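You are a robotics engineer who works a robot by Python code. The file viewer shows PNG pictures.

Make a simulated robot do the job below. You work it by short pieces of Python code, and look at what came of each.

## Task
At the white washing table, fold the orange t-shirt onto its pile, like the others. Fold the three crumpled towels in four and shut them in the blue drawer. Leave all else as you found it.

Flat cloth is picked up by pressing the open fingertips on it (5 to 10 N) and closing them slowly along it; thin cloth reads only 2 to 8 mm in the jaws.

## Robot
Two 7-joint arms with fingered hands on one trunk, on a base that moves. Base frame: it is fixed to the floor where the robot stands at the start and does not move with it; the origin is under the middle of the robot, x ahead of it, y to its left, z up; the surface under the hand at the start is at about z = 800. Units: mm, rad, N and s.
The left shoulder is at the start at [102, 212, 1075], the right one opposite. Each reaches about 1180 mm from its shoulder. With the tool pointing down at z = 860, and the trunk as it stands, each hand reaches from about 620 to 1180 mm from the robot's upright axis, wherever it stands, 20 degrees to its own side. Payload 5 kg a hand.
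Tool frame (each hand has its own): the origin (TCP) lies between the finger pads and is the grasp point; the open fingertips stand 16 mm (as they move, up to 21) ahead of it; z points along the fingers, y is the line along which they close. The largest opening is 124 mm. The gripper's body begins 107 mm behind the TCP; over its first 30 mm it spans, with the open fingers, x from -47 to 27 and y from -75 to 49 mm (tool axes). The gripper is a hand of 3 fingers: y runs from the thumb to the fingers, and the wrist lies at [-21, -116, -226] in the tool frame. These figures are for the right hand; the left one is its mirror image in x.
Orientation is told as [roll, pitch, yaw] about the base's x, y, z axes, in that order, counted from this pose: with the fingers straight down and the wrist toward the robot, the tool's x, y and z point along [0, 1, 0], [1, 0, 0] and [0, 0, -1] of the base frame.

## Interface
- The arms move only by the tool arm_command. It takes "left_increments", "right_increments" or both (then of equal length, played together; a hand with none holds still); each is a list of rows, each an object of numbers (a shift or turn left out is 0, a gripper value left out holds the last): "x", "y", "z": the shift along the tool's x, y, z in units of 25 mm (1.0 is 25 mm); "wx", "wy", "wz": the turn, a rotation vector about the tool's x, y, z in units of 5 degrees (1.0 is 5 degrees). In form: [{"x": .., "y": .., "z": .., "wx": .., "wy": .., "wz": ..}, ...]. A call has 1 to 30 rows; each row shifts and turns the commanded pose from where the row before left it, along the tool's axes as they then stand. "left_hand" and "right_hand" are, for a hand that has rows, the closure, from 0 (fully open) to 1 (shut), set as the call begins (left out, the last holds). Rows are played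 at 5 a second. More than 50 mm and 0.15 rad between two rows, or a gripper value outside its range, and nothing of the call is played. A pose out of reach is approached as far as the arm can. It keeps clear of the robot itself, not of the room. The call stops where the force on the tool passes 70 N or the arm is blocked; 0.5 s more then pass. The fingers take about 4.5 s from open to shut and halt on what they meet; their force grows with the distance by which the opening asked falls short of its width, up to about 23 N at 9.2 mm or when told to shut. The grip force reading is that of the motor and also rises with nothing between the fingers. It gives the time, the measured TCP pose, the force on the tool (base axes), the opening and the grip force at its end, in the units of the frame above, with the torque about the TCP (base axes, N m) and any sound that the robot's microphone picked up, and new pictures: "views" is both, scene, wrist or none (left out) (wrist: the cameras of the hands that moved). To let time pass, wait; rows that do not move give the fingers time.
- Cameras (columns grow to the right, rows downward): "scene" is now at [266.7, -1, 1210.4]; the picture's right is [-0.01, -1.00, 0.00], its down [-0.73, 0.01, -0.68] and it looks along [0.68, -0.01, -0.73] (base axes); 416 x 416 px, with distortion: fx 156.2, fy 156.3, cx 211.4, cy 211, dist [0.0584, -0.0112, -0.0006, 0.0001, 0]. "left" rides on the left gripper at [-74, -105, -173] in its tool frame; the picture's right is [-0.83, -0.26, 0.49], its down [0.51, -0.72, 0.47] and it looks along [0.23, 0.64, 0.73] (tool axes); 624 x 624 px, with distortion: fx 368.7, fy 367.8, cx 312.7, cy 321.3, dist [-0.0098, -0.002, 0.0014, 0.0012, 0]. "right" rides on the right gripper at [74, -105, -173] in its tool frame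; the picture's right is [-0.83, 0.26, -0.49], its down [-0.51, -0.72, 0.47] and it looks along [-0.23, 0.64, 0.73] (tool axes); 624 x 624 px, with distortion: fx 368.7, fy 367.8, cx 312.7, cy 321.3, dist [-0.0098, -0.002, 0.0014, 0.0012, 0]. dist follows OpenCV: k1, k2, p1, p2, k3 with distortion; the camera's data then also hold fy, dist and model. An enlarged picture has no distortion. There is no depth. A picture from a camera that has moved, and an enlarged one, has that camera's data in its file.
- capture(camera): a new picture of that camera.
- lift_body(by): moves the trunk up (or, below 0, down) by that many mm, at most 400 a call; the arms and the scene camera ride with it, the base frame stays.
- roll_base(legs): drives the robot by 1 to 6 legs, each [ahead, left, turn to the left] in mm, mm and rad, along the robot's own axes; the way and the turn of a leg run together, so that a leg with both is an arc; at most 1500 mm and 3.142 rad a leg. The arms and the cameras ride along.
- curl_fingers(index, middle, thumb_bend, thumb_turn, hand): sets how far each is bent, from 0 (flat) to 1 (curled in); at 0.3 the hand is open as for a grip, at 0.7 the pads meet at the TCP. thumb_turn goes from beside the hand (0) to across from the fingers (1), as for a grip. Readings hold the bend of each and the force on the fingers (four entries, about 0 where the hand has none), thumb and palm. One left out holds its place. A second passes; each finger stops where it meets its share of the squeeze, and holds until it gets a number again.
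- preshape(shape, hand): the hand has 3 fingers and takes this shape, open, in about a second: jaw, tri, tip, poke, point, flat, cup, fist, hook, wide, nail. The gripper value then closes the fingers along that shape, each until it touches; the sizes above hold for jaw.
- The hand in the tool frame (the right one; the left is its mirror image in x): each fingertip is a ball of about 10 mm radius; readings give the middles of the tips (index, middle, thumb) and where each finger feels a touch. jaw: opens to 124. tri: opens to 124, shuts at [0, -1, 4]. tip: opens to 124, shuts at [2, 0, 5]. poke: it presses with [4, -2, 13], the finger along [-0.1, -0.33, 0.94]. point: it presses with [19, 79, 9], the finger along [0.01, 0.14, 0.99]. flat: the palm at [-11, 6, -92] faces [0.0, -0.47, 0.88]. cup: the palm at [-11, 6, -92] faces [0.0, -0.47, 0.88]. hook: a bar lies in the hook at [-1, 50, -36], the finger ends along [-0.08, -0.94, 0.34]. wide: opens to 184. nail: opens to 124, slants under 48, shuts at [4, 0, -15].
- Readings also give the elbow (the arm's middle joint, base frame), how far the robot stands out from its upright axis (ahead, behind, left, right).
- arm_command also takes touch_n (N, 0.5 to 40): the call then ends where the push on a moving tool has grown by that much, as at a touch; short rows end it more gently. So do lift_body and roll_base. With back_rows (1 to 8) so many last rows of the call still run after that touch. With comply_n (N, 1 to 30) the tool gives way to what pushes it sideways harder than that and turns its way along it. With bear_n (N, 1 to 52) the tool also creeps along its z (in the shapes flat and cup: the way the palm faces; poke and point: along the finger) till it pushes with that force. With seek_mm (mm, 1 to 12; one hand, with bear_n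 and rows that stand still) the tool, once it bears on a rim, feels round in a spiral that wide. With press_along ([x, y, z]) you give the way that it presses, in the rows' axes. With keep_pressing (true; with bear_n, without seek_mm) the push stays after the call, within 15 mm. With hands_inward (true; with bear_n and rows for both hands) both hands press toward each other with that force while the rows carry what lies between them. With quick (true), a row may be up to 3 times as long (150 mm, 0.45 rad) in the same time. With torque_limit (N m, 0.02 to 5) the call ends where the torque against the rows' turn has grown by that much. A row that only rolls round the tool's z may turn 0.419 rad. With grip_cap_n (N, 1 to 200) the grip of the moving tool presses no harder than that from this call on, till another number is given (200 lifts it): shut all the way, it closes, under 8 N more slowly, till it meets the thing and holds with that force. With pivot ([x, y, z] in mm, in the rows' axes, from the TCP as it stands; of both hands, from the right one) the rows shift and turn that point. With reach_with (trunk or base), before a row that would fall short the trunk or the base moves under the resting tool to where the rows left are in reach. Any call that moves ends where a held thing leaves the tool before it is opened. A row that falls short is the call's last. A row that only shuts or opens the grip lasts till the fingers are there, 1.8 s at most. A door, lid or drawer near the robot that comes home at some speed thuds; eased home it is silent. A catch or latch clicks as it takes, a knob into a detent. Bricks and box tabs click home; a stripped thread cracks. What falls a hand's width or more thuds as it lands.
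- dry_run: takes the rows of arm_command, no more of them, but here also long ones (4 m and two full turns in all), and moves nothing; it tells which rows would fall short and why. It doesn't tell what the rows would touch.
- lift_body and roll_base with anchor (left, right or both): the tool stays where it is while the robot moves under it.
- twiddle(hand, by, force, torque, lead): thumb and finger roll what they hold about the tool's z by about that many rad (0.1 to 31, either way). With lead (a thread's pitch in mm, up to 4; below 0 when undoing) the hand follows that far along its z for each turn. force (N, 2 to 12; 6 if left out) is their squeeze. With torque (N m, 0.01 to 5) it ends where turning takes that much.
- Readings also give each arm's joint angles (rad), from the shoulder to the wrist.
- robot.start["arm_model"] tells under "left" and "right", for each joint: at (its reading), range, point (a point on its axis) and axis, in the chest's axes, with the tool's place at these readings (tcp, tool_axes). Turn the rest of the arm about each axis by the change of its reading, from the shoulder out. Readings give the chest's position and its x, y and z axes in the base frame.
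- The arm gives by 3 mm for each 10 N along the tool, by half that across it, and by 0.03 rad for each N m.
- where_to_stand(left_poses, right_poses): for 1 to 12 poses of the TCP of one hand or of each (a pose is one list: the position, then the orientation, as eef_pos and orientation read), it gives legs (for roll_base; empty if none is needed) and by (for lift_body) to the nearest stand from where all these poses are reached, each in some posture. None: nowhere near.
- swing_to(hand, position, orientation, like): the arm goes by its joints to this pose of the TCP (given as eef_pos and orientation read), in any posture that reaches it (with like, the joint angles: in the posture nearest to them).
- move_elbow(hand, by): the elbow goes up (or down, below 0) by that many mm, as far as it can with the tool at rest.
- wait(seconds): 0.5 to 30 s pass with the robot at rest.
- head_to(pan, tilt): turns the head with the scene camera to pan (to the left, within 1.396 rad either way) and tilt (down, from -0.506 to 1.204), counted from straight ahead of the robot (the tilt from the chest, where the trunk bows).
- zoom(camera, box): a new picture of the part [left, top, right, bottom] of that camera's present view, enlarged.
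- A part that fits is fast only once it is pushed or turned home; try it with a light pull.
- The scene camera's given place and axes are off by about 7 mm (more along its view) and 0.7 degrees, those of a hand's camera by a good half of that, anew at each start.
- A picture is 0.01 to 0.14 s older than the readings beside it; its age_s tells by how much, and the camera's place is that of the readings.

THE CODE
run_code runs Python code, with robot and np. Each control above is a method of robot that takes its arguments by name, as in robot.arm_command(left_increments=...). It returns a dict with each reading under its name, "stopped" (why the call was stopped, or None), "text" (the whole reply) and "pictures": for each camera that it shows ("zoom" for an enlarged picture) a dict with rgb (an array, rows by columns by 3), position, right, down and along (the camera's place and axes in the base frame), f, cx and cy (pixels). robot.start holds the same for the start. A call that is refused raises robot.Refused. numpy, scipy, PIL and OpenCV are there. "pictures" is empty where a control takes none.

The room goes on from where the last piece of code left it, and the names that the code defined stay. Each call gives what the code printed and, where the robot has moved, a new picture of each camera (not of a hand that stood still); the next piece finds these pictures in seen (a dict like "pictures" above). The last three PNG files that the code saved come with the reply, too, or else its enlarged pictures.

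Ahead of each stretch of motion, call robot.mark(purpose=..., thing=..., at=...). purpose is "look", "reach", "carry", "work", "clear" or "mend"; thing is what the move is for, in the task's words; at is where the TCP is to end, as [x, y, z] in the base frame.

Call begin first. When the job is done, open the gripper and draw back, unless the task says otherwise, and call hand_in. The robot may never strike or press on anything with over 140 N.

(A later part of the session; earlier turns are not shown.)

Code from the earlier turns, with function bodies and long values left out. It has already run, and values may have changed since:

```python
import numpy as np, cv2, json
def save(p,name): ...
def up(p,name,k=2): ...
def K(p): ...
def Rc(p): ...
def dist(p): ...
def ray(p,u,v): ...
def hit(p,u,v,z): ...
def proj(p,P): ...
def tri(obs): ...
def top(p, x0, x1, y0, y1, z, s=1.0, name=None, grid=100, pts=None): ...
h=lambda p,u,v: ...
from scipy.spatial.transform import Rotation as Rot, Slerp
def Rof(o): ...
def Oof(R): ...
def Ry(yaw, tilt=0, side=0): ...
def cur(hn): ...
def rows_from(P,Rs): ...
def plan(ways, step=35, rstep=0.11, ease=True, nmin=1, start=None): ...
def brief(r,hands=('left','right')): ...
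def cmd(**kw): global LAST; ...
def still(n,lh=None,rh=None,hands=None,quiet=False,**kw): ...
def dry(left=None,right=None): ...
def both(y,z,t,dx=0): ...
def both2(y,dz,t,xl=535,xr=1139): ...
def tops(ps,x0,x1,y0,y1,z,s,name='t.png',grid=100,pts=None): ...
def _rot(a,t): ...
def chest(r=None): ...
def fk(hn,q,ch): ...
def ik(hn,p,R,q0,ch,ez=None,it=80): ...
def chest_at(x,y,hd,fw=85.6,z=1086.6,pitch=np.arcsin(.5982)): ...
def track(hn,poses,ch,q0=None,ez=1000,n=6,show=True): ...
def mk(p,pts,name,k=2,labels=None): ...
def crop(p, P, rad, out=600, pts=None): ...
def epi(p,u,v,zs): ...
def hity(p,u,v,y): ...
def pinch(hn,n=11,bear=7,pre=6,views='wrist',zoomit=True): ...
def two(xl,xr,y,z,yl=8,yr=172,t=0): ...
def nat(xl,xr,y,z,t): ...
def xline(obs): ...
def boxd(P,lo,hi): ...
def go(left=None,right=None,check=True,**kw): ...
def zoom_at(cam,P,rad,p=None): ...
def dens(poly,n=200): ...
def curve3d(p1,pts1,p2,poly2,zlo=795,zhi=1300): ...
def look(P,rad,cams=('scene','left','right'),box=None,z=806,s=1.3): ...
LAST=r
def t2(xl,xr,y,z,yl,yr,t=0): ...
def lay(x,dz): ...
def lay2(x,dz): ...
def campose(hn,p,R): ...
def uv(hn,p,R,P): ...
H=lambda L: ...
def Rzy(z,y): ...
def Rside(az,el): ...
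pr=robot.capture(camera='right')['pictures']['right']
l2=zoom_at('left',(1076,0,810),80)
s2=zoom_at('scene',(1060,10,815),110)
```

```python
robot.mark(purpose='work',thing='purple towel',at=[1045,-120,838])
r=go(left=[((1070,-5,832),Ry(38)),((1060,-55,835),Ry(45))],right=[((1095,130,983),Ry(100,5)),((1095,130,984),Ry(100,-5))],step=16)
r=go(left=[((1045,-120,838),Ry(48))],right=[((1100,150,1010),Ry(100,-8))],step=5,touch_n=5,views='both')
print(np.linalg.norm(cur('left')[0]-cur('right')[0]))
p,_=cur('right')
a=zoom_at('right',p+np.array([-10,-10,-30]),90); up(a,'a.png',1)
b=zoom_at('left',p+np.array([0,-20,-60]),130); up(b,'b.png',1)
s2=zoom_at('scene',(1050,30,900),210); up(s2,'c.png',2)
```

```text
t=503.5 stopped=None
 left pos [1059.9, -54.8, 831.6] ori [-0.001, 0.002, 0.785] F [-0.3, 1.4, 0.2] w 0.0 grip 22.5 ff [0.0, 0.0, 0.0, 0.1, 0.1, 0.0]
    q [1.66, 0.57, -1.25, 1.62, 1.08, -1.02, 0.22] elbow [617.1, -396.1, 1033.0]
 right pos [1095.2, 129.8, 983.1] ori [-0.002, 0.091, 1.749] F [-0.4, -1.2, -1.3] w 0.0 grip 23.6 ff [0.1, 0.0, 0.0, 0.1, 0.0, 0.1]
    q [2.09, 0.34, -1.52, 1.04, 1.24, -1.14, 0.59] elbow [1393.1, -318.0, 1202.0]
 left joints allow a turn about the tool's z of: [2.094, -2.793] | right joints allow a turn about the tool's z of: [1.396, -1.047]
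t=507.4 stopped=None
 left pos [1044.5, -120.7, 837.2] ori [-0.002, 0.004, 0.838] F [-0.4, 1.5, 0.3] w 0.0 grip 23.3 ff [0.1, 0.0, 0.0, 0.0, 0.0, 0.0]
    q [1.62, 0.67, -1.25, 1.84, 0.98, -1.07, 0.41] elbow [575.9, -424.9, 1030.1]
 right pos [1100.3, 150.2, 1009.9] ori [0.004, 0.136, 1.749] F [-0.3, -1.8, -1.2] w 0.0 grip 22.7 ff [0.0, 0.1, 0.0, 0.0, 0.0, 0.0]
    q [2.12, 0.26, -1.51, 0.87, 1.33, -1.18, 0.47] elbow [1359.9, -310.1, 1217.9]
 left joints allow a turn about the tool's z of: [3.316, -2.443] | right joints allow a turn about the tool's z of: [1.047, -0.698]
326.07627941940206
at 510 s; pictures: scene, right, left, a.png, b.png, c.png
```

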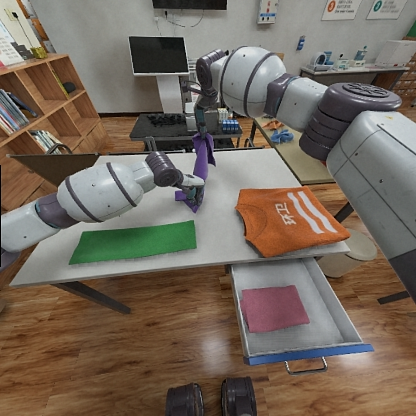

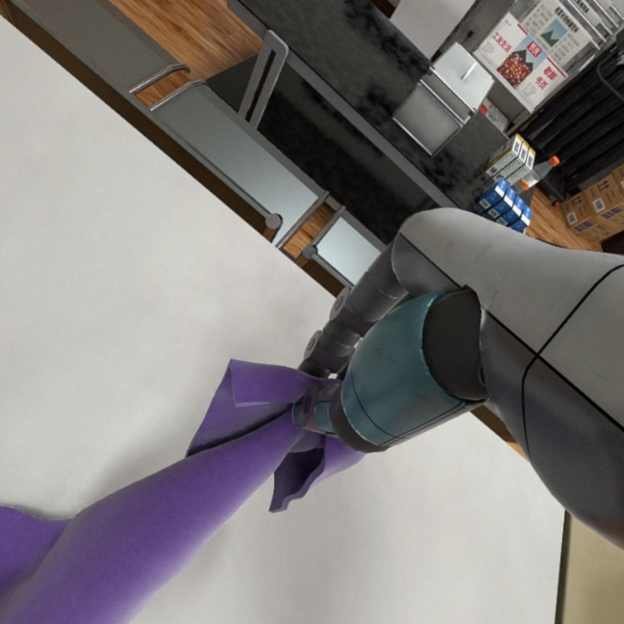

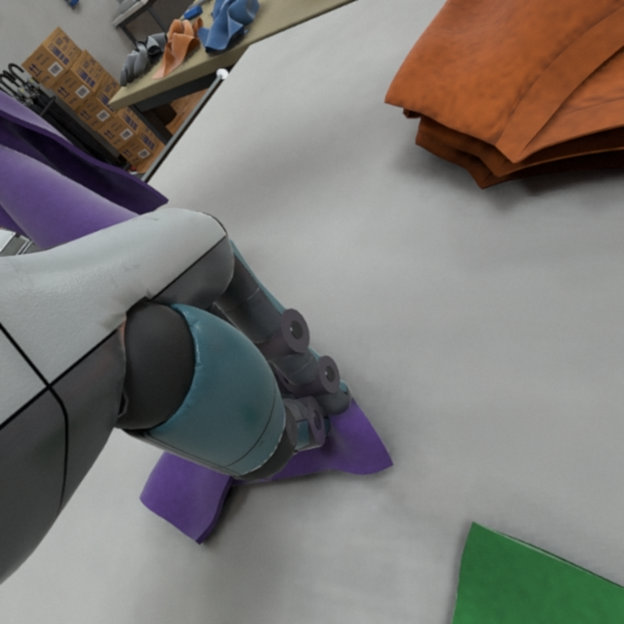

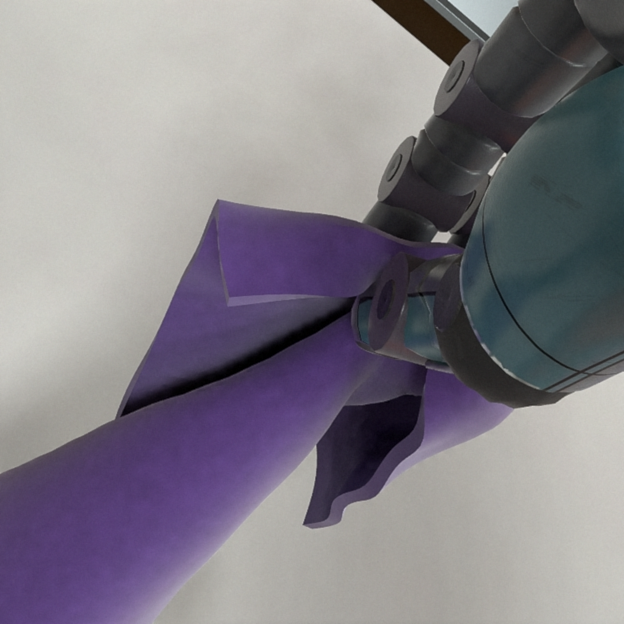

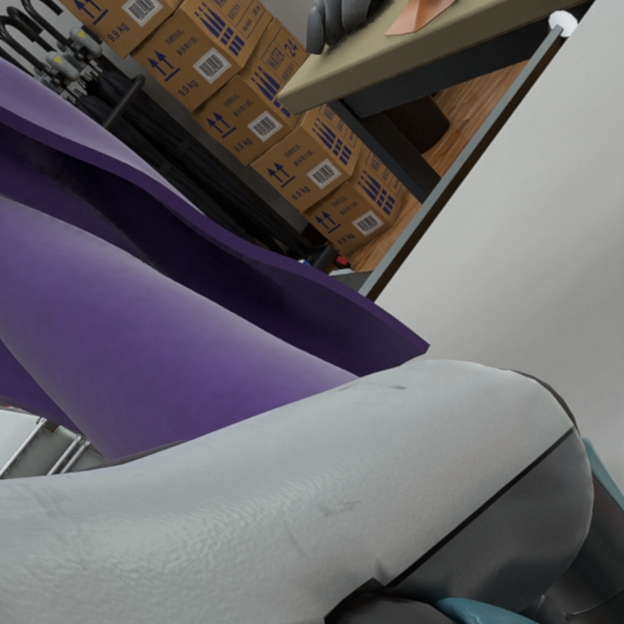

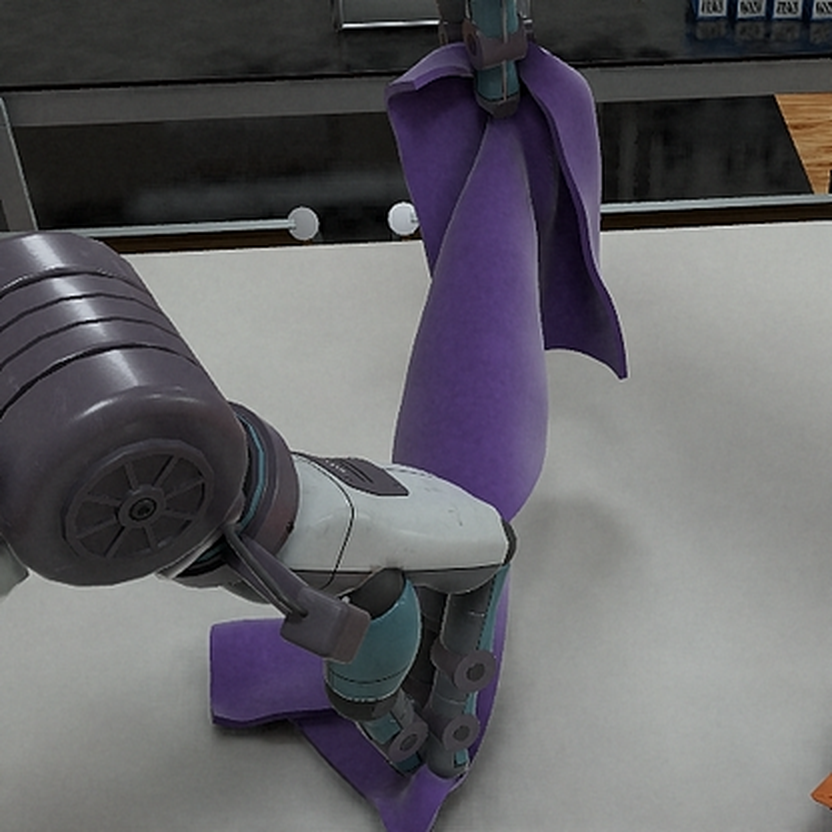

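```python
r=go(left=[((1030,-140,838),Ry(50))],right=[((1102,160,1045),Ry(100,-8))],step=5,touch_n=4,views='both')
print(np.linalg.norm(cur('left')[0]-cur('right')[0]))
p,_=cur('right')
a=zoom_at('right',p+np.array([-10,-10,-30]),90); up(a,'a.png',1)
s2=zoom_at('scene',(1050,20,920),230); up(s2,'c.png',2)
```

```text
t=512.6 stopped=stopped in row 10 (right hand): the force on the tool changed by as much as was asked; the commanded pose now lies on the row's line, as far along as the tool got
 left pos [1032.0, -137.2, 838.7] ori [0.0, -0.002, 0.864] F [0.2, 3.1, 1.9] w 0.0 grip 22.9 ff [0.0, 0.0, 0.1, 0.0, 0.0, 0.0]
    q [1.6, 0.71, -1.24, 1.9, 0.95, -1.09, 0.46] elbow [561.0, -437.9, 1029.0]
 right pos [1102.4, 159.2, 1039.7] ori [0.0, 0.147, 1.74] F [-0.7, -3.6, -2.6] w 0.0 grip 23.6 ff [0.1, 0.1, 0.0, 0.0, 0.0, 0.1]
    q [2.15, 0.22, -1.48, 0.78, 1.34, -1.22, 0.42] elbow [1341.0, -308.1, 1232.1]
 left joints allow a turn about the tool's z of: [3.316, -2.443] | right joints allow a turn about the tool's z of: [1.047, -0.698] | stopped in row 10 (right hand): the force on the tool changed by as much as was asked; the commanded pose now lies on the row's line, as far along as the tool got
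364.97961586916057
at 514 s; pictures: scene, right, left, a.png, c.png
```

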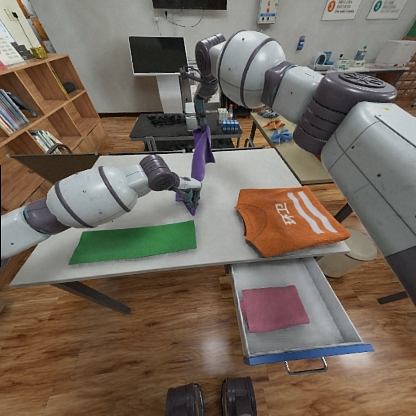

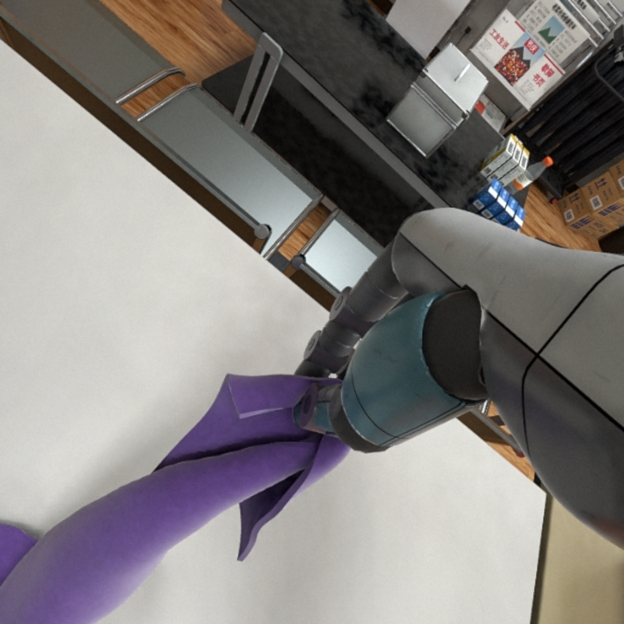

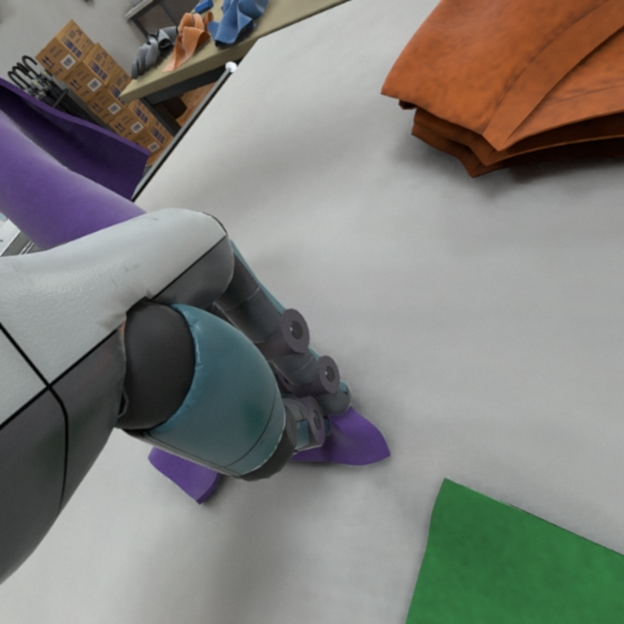

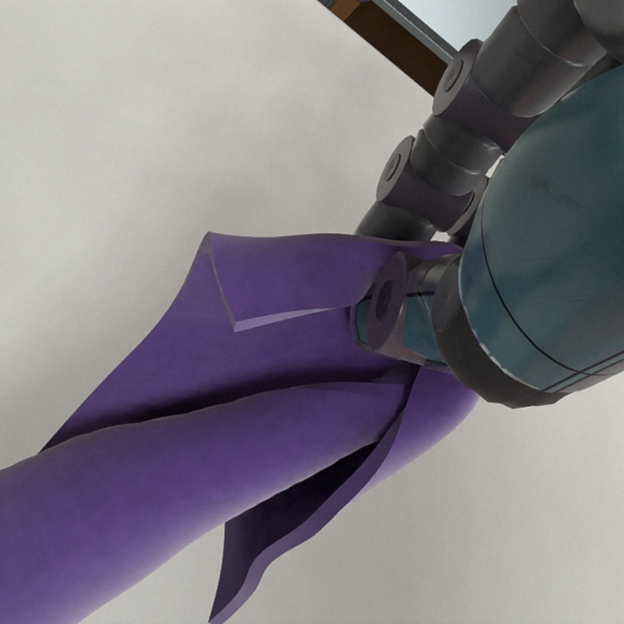

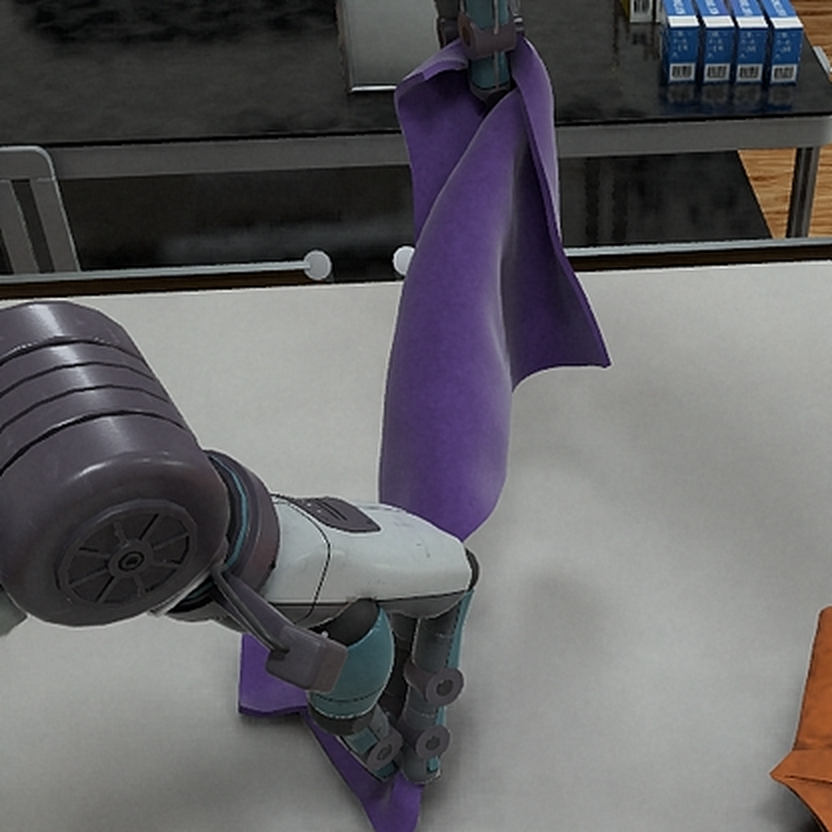

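```python
robot.mark(purpose='mend',thing='purple towel',at=[1060,10,1300])
WR=[((1085,90,1170),Ry(125,12)),((1060,20,1270),Ry(160,25)),((1050,10,1310),Ry(175,28))]
track('right',WR,chest(),ez=1230)
r=go(left=[((1034,-128,834),Ry(50))],right=[((1100,150,1032),Ry(100,-6))],step=8,quiet=True)
r=still(5,lh=0.58,quiet=True)
r=go(left=[((1010,-150,880),Ry(45)),((900,-130,940),Ry(25)),((790,-70,950),Ry(5))],right=[((1100,148,1036),Ry(100,-5)),((1098,135,1065),Ry(104,0)),((1092,110,1120),Ry(114,6))],step=30,quiet=True)
r=go(right=WR,step=26,views='both')
s1=zoom_at('scene',(1050,10,1060),300); up(s1,'a.png',2)
l1=robot.capture(camera='left')['pictures']['left']; up(l1,'b.png',2)
```

```text
right [1085   90 1170] err 0/0 [ 2.13  0.51 -1.27  1.31  1.35 -1.05  0.21] elb [1472. -346. 1230.] wr [1194.  -29. 1367.]
  right [1060   20 1270] err 0/0 [ 2.12  0.53 -1.1   1.26  1.95 -1.08 -0.52] elb [1485. -353. 1230.] wr [1255.  -29. 1426.]
  right [1050   10 1310] err 0/0 [ 2.11  0.4  -0.92  1.04  2.06 -1.34 -0.78] elb [1429. -329. 1230.] wr [1259.   13. 1455.]
t=524.4 stopped=None
 right pos [1050.7, 9.8, 1309.6] ori [0.0, -0.494, 3.055] F [0.8, 0.1, -0.4] w 0.0 grip 22.8 ff [0.0, 0.0, 0.0, 0.0, 0.0, 0.1]
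    q [2.12, 0.41, -0.96, 1.04, 2.1, -1.32, -0.79] elbow [1433.9, -332.1, 1234.9]
 right joints allow a turn about the tool's z of: [3.316, -0.698]
at 526 s; pictures: scene, right, left, a.png, b.png
```

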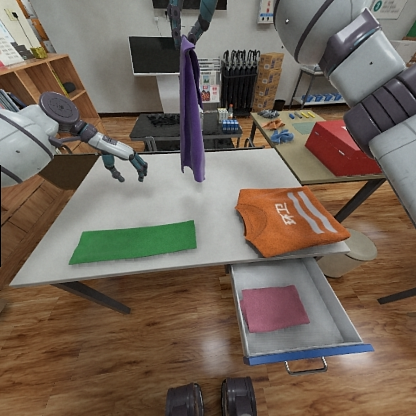

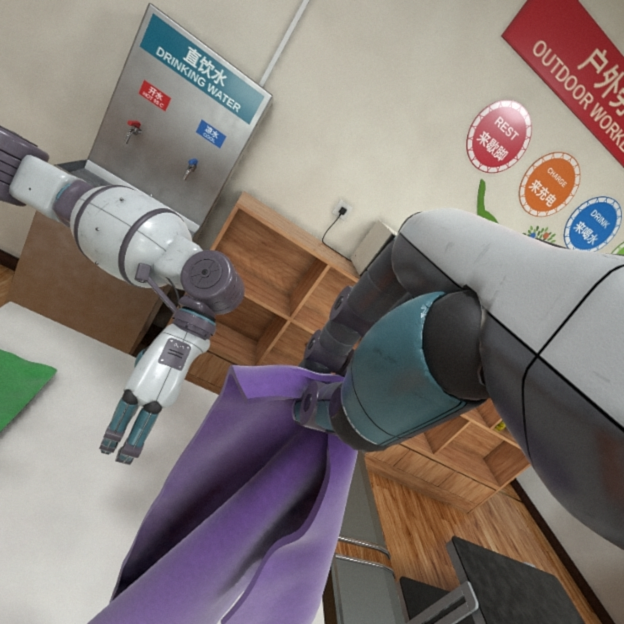

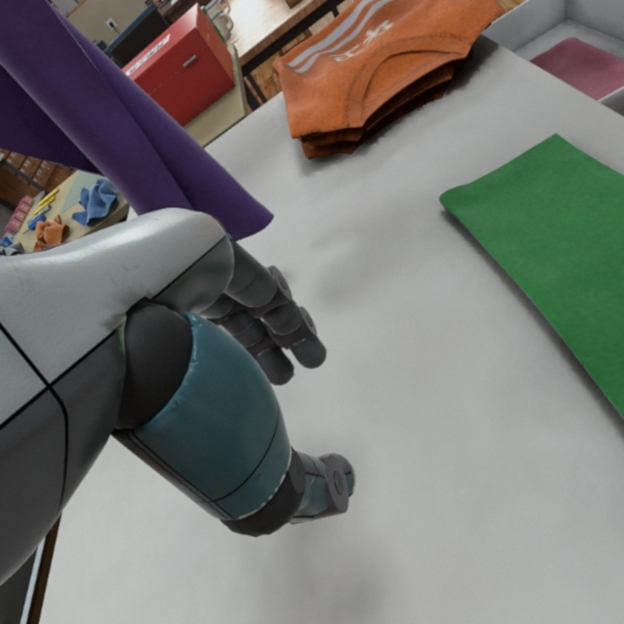

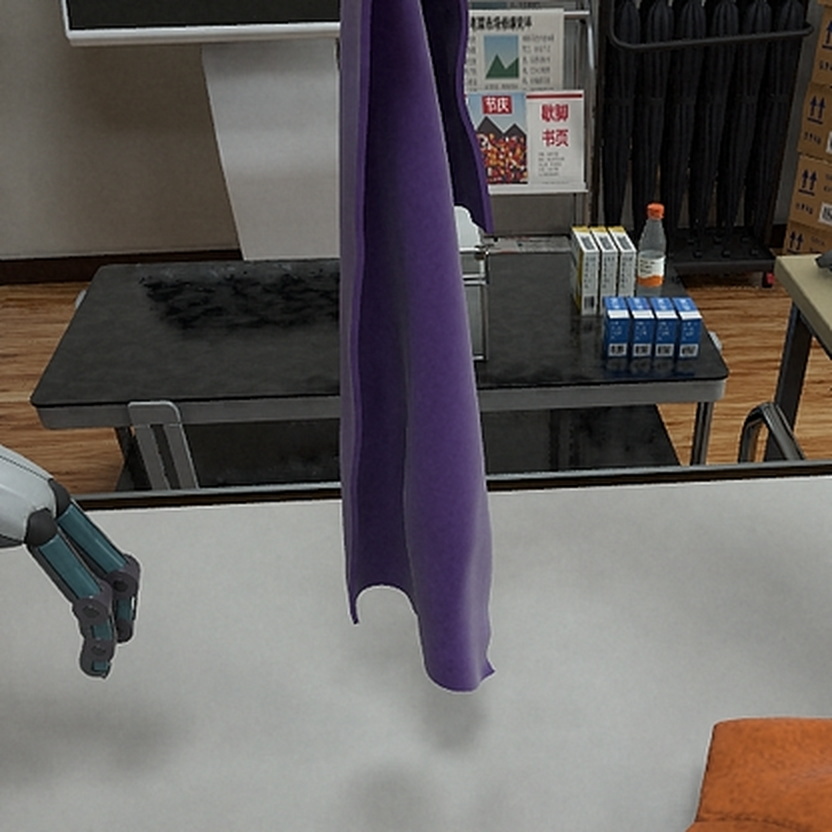

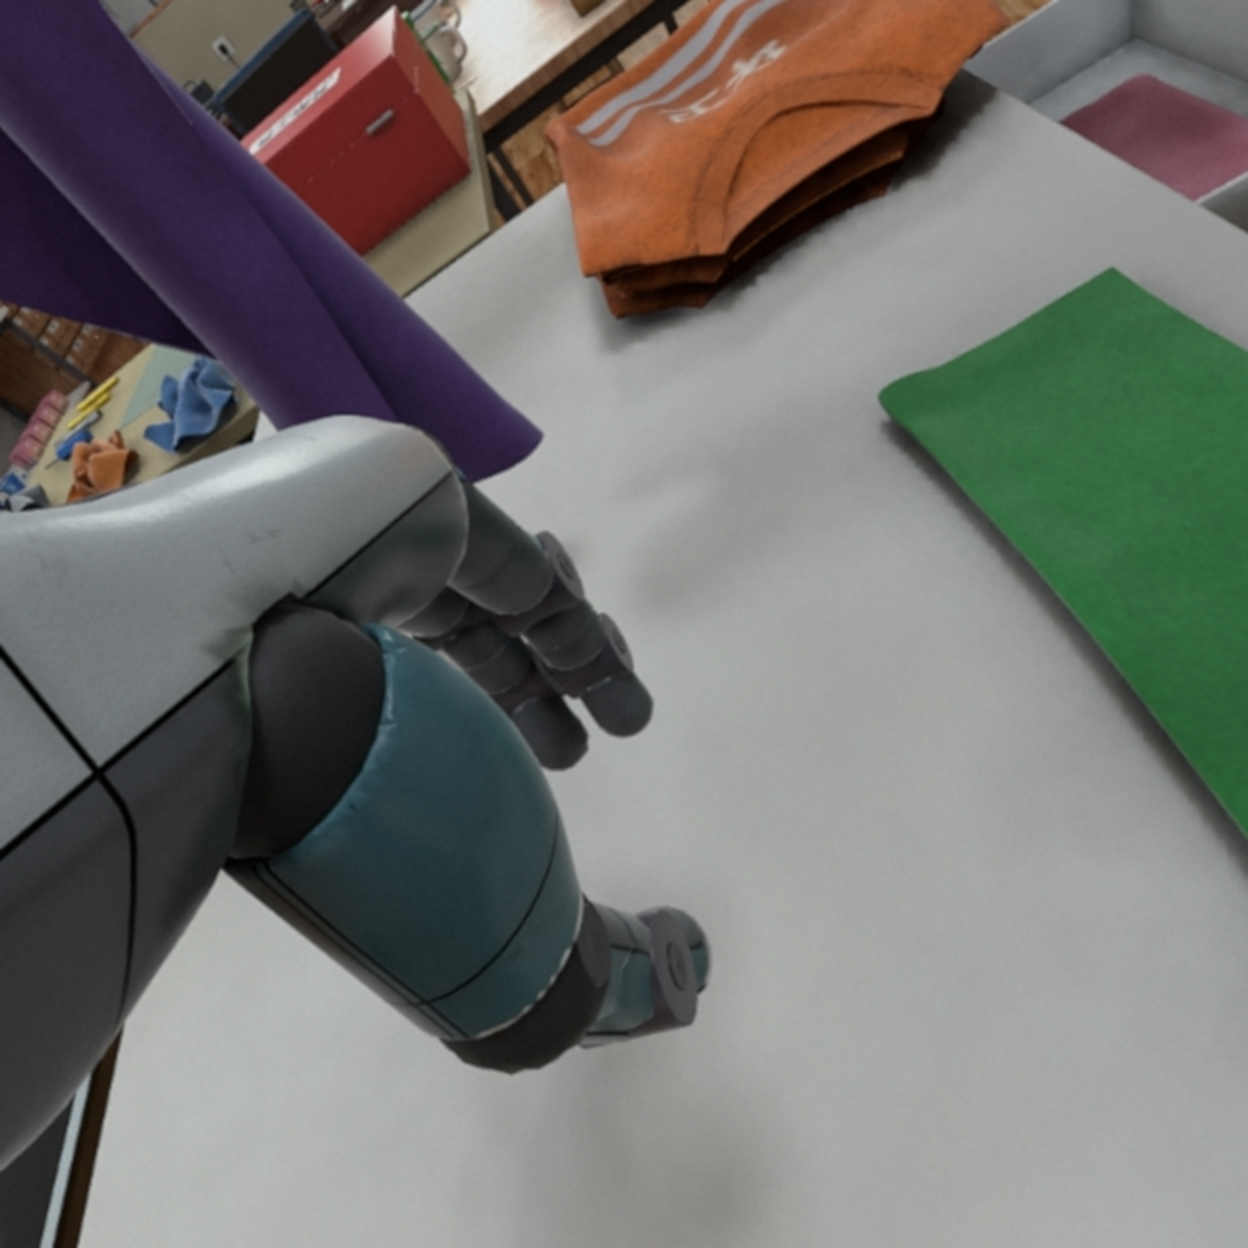

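```python
s2=zoom_at('scene',(1050,10,930),110); up(s2,'a.png',2)
for z in (870,890,910): print(hit(s1,355/2,622/2,z).round())
def Rfront(az,pit):
    a,e=np.radians([az,pit]); return Rzy([np.cos(a)*np.cos(e),np.sin(a)*np.cos(e),-np.sin(e)],[np.sin(a),-np.cos(a),0])
RD=Rfront(70,38); T=np.array([1010,15,915.])
mid=Slerp([0,1],Rot.from_matrix([cur('left')[1],RD]))(0.5).as_matrix()
track('left',[((880,-80,965),mid),(T-90*RD[:,2],RD),(T,RD),((900,20,1000),Rfront(75,70)),((750,20,1080),Ry(-15,10))],chest(),ez=1080);
```

```text
[985.  50. 870.]
[989.  22. 890.]
[992.  -7. 910.]
  left [880 -80 965] err 0/0 [ 1.64  0.91 -1.01  1.74  1.72 -1.08 -1.18] elb [ 486. -491. 1080.] wr [ 744. -143. 1171.]
  left [986. -52. 970.] err 0/0 [ 1.68  0.87 -1.18  1.82  1.65 -0.67 -1.5 ] elb [ 503. -472. 1080.] wr [ 821. -167. 1126.]
  left [1010.   15.  915.] err 0/0 [ 1.74  0.75 -1.33  1.59  1.79 -0.59 -1.69] elb [ 547. -428. 1080.] wr [ 845. -100. 1071.]
  left [ 900   20 1000] err 0/0 [ 1.74  0.59 -0.88  1.28  1.68 -1.45 -1.38] elb [ 601. -389. 1080.] wr [ 773.   -5. 1219.]
  left [ 750   20 1080] err 1/1 [ 1.97  0.49 -0.78  0.62  1.76 -1.98 -1.53] elb [ 645. -348. 1173.] wr [ 608.   80. 1282.]
at 530 s; pictures: a.png
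```

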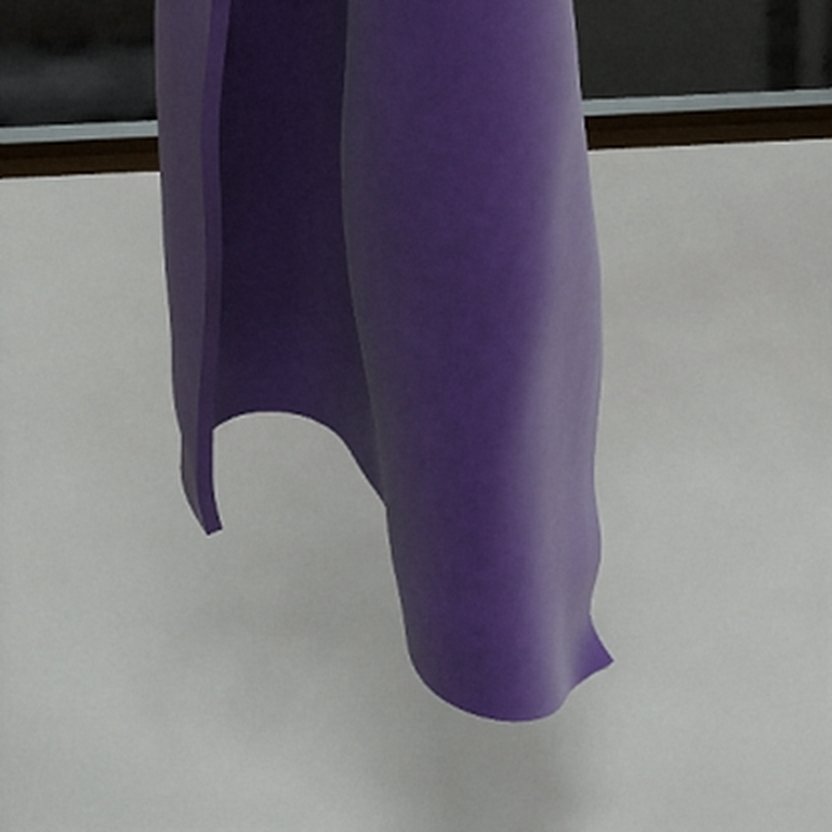

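```python
T=np.array([985,25,918.]); pre=T-105*RD[:,2]; print(pre)
robot.mark(purpose='reach',thing='purple towel',at=T.tolist())
r=go(left=[((870,-85,972),mid),(pre,RD)],lh=0.66,step=24,views='both')
l2=zoom_at('left',(992,20,915),90); up(l2,'a.png',2)
s2=zoom_at('scene',(1020,10,930),110); up(s2,'b.png',2)
```

```text
[956.70086716 -52.75122848 982.64445491]
t=532.9 stopped=None
 left pos [955.9, -53.8, 983.2] ori [0.906, 0.004, -0.356] F [0.2, 2.4, 0.2] w 42.6 grip 0.0 ff [0.0, 0.0, 0.0, 0.0, 0.0, 0.0]
    q [1.53, 0.86, -0.95, 1.82, 1.63, -0.82, -1.55] elbow [501.9, -489.0, 1042.1]
 left joints allow a turn about the tool's z of: [3.491, -4.189]
at 533 s; pictures: scene, left, a.png, b.png
```

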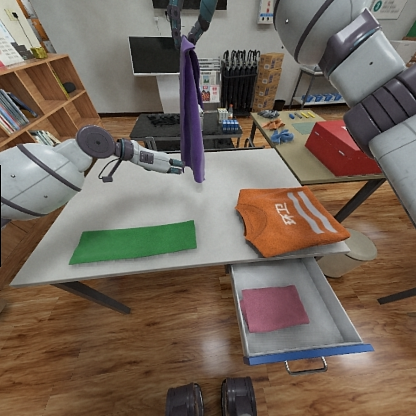

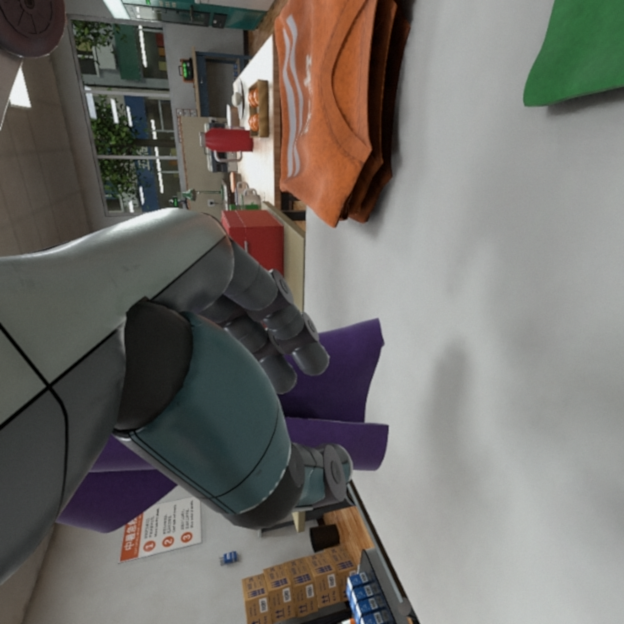

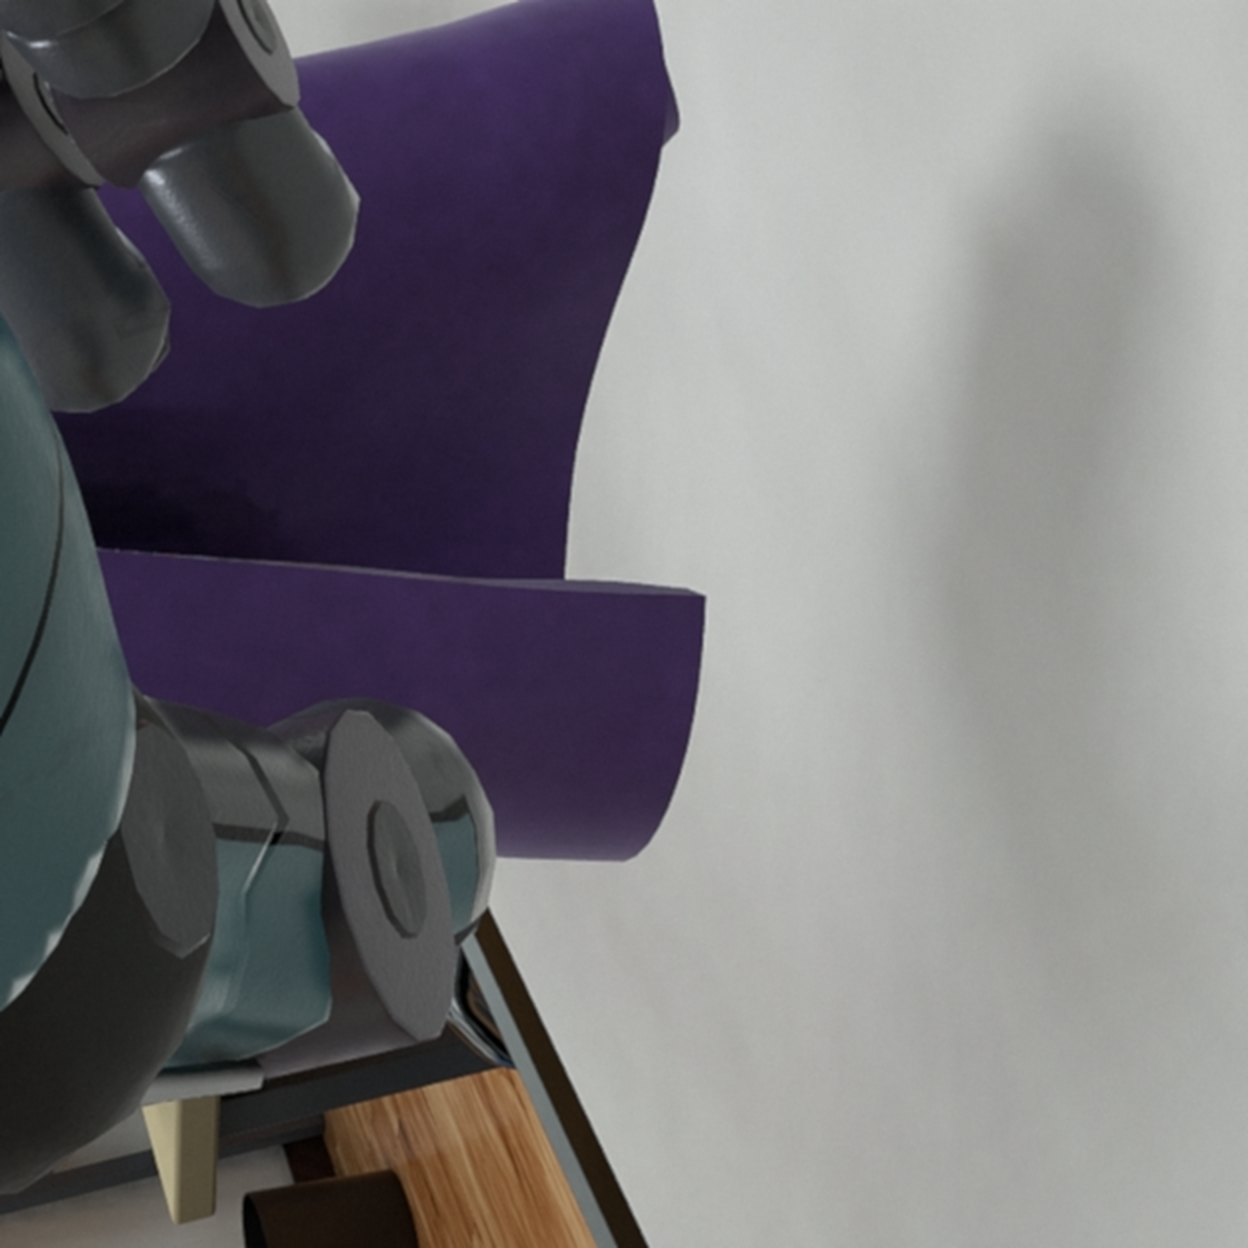

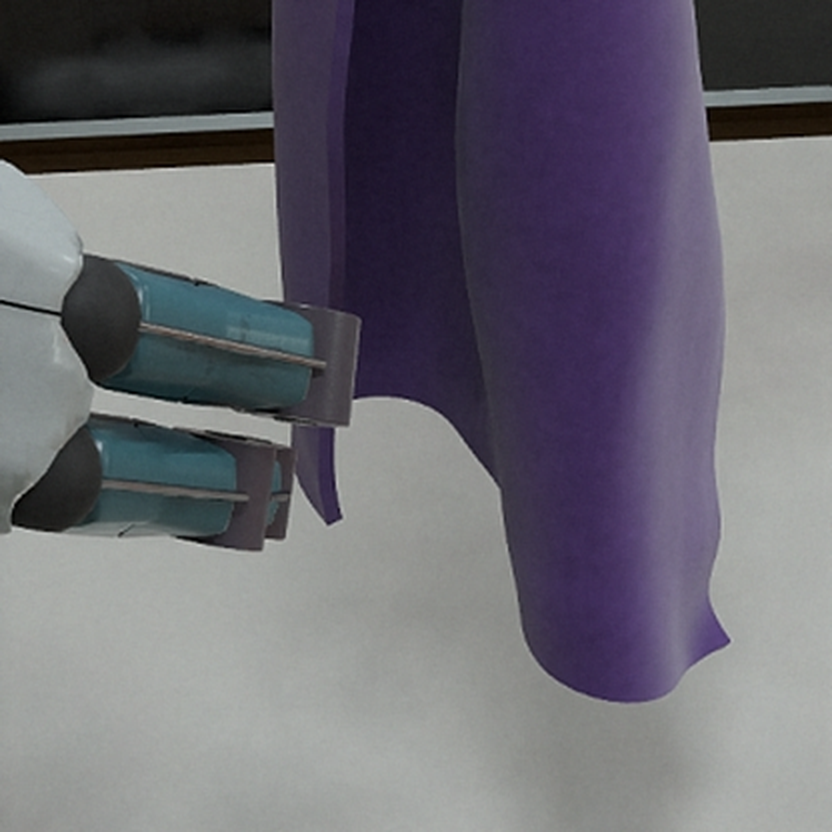

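```python
print('D',tri([h(l2,705,597),h(s2,329,524)]))
curve3d(l2,H([(560,590),(400,576),(200,558),(110,550)]),s2,H([(329,524),(322,480),(323,430),(330,300),(328,100),(335,0)]))
print('bottom')
curve3d(l2,H([(700,680),(685,770),(660,830),(630,860)]),s2,H([(329,524),(305,490),(293,440),(310,410),(360,397),(430,407),(470,450)]))
print('flute')
curve3d(l2,H([(566,570),(578,440),(610,320),(655,190),(662,60)]),s2,H([(360,397),(430,407),(470,450),(500,490),(512,580),(530,660),(570,690),(630,702)]))
p,R=cur('left'); tp=np.array(LAST['left_fingertips']); print(tp, proj(s2,[p+R@t for t in tp])*2, proj(l2,[p+R@t for t in tp])*2)
```

```text
D (array([993.40300026,  17.27627303, 898.67659228]), array([4.1, 4.1]))
(280.0, 295.0) [([996.0, 16.0, 923.0], 0.1)]
(200.0, 288.0) [([1000.0, 11.0, 945.0], 0.1)]
(100.0, 279.0) [([1004.0, 6.0, 972.0], 0.1)]
(55.0, 275.0) [([1006.0, 3.0, 984.0], 0.1)]
bottom
(350.0, 340.0) [([987.0, 28.0, 905.0], 0.1), ([994.0, 41.0, 905.0], 6.7)]
(342.5, 385.0) [([987.0, 46.0, 905.0], 0.0), ([992.0, 53.0, 903.0], 1.9), ([994.0, 56.0, 902.0], 2.0), ([996.0, 58.0, 901.0], 2.1)]
(330.0, 415.0) [([989.0, 57.0, 905.0], 2.3), ([990.0, 59.0, 904.0], 2.2), ([991.0, 60.0, 903.0], 2.2), ([993.0, 63.0, 902.0], 2.1)]
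(315.0, 430.0) [([988.0, 59.0, 907.0], 5.3), ([989.0, 60.0, 907.0], 5.3), ([990.0, 61.0, 906.0], 5.3), ([990.0, 62.0, 906.0], 5.3)]
flute
(283.0, 285.0) [([1025.0, 41.0, 907.0], 0.1)]
(289.0, 220.0) [([1035.0, 25.0, 902.0], 0.0)]
(305.0, 160.0) [([1039.0, 6.0, 896.0], 0.1)]
(327.5, 95.0) [([1041.0, -16.0, 890.0], 0.0)]
(331.0, 30.0) [([1044.0, -37.0, 890.0], 0.1)]
[[ -7.8  30.1   5.9]
 [ 15.4  30.2   5. ]
 [  0.  -32.1   3. ]] [[230.15822919 441.56139692]
 [241.53976367 333.47549446]
 [-29.93983207 362.71559228]] [[245.85906086 185.83328439]
 [ 68.58366016 283.1356986 ]
 [334.62349953 753.30465778]]
at 533 s; pictures: none, as the robot has not moved
```

```python
T=np.array([991,36,926.])
robot.mark(purpose='reach',thing='purple towel',at=T.tolist())
r=go(left=[(T-50*RD[:,2],RD),(T,RD)],step=14)
l2=zoom_at('left',T,70); up(l2,'a.png',1)
r=still(9,lh=1,views='both')
l3=zoom_at('left',T,70); up(l3,'b.png',1)
s2=zoom_at('scene',(1020,10,930),110); up(s2,'c.png',2)
```

```text
t=535.5 stopped=None
 left pos [991.6, 36.5, 925.8] ori [0.914, -0.005, -0.349] F [-0.1, 2.4, 0.2] w 42.6 grip 0.0 ff [0.1, 0.0, 0.0, 0.1, 0.0, 0.0]
    q [1.54, 0.67, -0.98, 1.53, 1.65, -0.81, -1.72] elbow [573.0, -437.1, 1010.9]
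 left joints allow a turn about the tool's z of: [3.491, -4.887]
t=540.3 stopped=None
 left pos [991.5, 36.2, 926.3] ori [0.914, -0.005, -0.349] F [0.2, 2.2, 0.8] w 0.0 grip 22.3 ff [0.0, 0.1, 0.1, 0.0, 0.1, 0.1]
    q [1.54, 0.67, -0.98, 1.53, 1.65, -0.81, -1.72] elbow [573.0, -437.1, 1010.9]
 left joints allow a turn about the tool's z of: [3.491, -4.887]
at 541 s; pictures: scene, left, a.png, b.png, c.png
```

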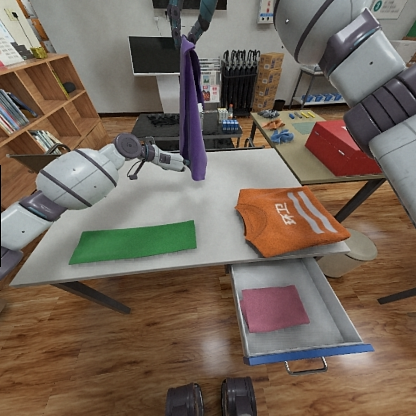

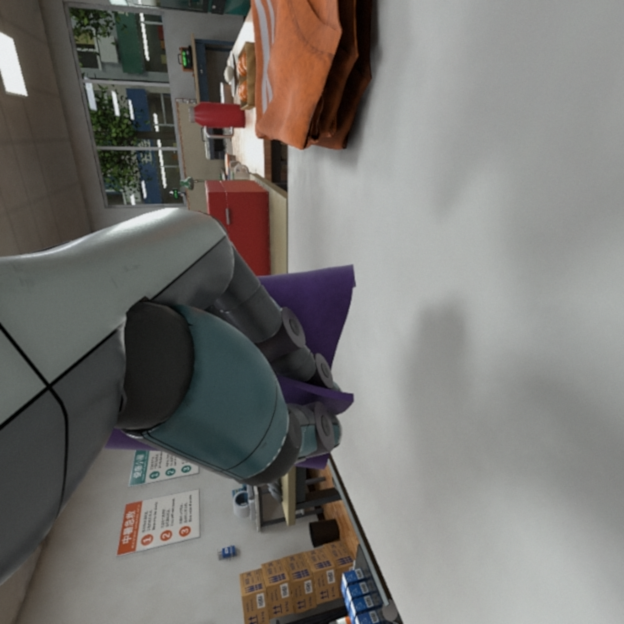

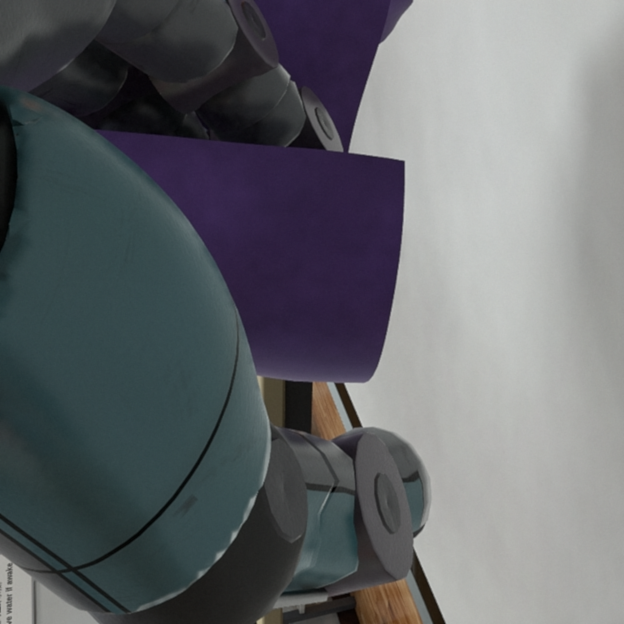

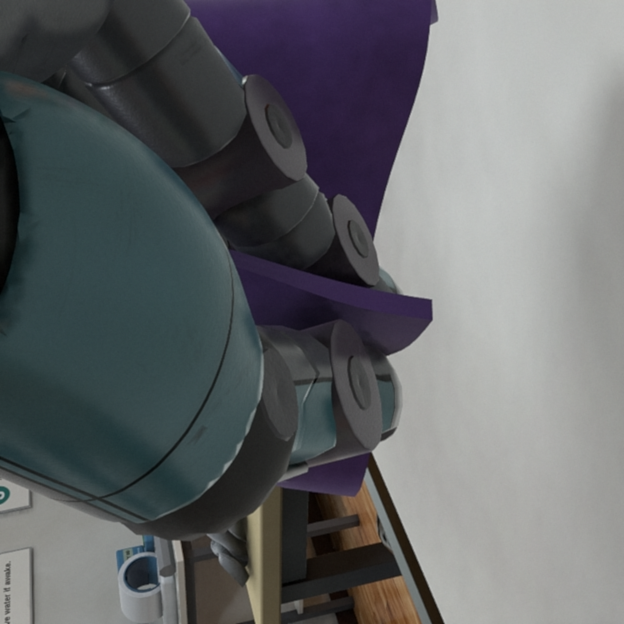

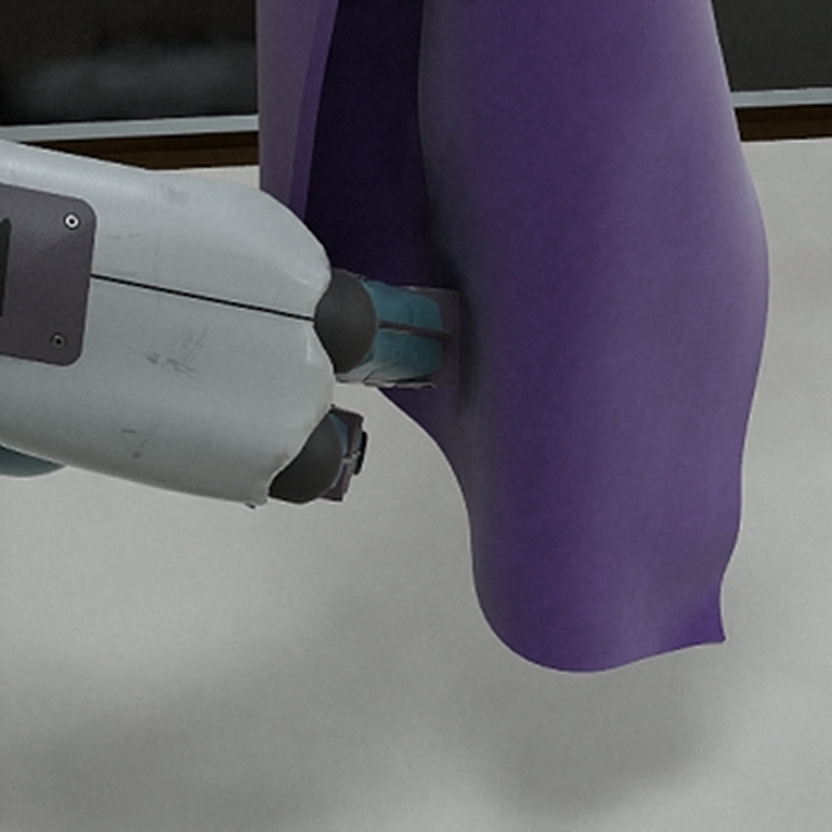

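```python
WL=[((885,45,1005),Rfront(74,44)),((755,55,1068),Rfront(78,50)),((680,60,1085),Rfront(80,55))]
WR=[((1085,25,1318),Ry(177,32)),((1095,40,1225),Ry(179,36)),((1060,50,1056),Ry(180,38))]
for a,b in zip(WL,WR): print(np.linalg.norm(np.array(a[0])-b[0]))
track('left',WL,chest(),ez=1080); track('right',WR,chest(),ez=1180)
robot.mark(purpose='work',thing='purple towel',at=[1060,50,1056])
r=go(left=WL,right=WR,step=22,views='both')
s1=zoom_at('scene',(870,55,960),290); up(s1,'a.png',2)
```

```text
371.9798381633069
374.79861259081525
381.23614728931466
  left [ 885   45 1005] err 0/0 [ 1.69  0.79 -1.    1.48  1.78 -0.97 -1.66] elb [ 528. -445. 1080.] wr [ 733.  -65. 1177.]
  left [ 755   55 1068] err 0/0 [ 1.67  0.77 -0.69  1.31  1.7  -1.32 -1.66] elb [ 529. -445. 1080.] wr [ 615.  -47. 1255.]
  left [ 680   60 1085] err 0/0 [ 1.68  0.7  -0.48  1.14  1.56 -1.57 -1.7 ] elb [ 552. -424. 1080.] wr [ 547.  -30. 1282.]
  right [1085   25 1318] err 0/0 [ 1.98  0.24 -0.42  0.94  1.71 -1.6  -0.81] elb [1368. -312. 1180.] wr [1304.   35. 1448.]
  right [1095   40 1225] err 0/0 [ 2.    0.44 -0.95  0.95  2.26 -1.34 -1.05] elb [1448. -336. 1180.] wr [1322.   57. 1339.]
  right [1060   50 1056] err 0/0 [ 2.04  0.47 -1.55  0.93  2.83 -1.11 -1.48] elb [1455. -339. 1179.] wr [1290.   71. 1162.]
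t=545.9 stopped=None
 left pos [681.9, 59.6, 1083.4] ori [0.606, 0.005, -0.181] F [8.0, 1.1, -1.7] w 0.0 grip 23.6 ff [0.0, 0.0, 0.0, 0.0, 0.1, 0.0]
    q [1.84, 0.84, -0.9, 1.14, 1.85, -1.38, -1.73] elbow [509.9, -446.9, 1138.9]
 right pos [1057.0, 50.1, 1056.5] ori [-0.007, -0.665, -3.135] F [-6.6, 0.9, 1.9] w 0.0 grip 23.0 ff [0.1, 0.1, 0.1, 0.1, 0.1, 0.1]
    q [1.77, 0.38, -0.87, 0.93, 2.18, -1.28, -1.23] elbow [1418.9, -342.8, 1077.0]
 left joints allow a turn about the tool's z of: [1.571, -4.189] | right joints allow a turn about the tool's z of: [3.84, -0.698]
at 547 s; pictures: scene, right, left, a.png
```

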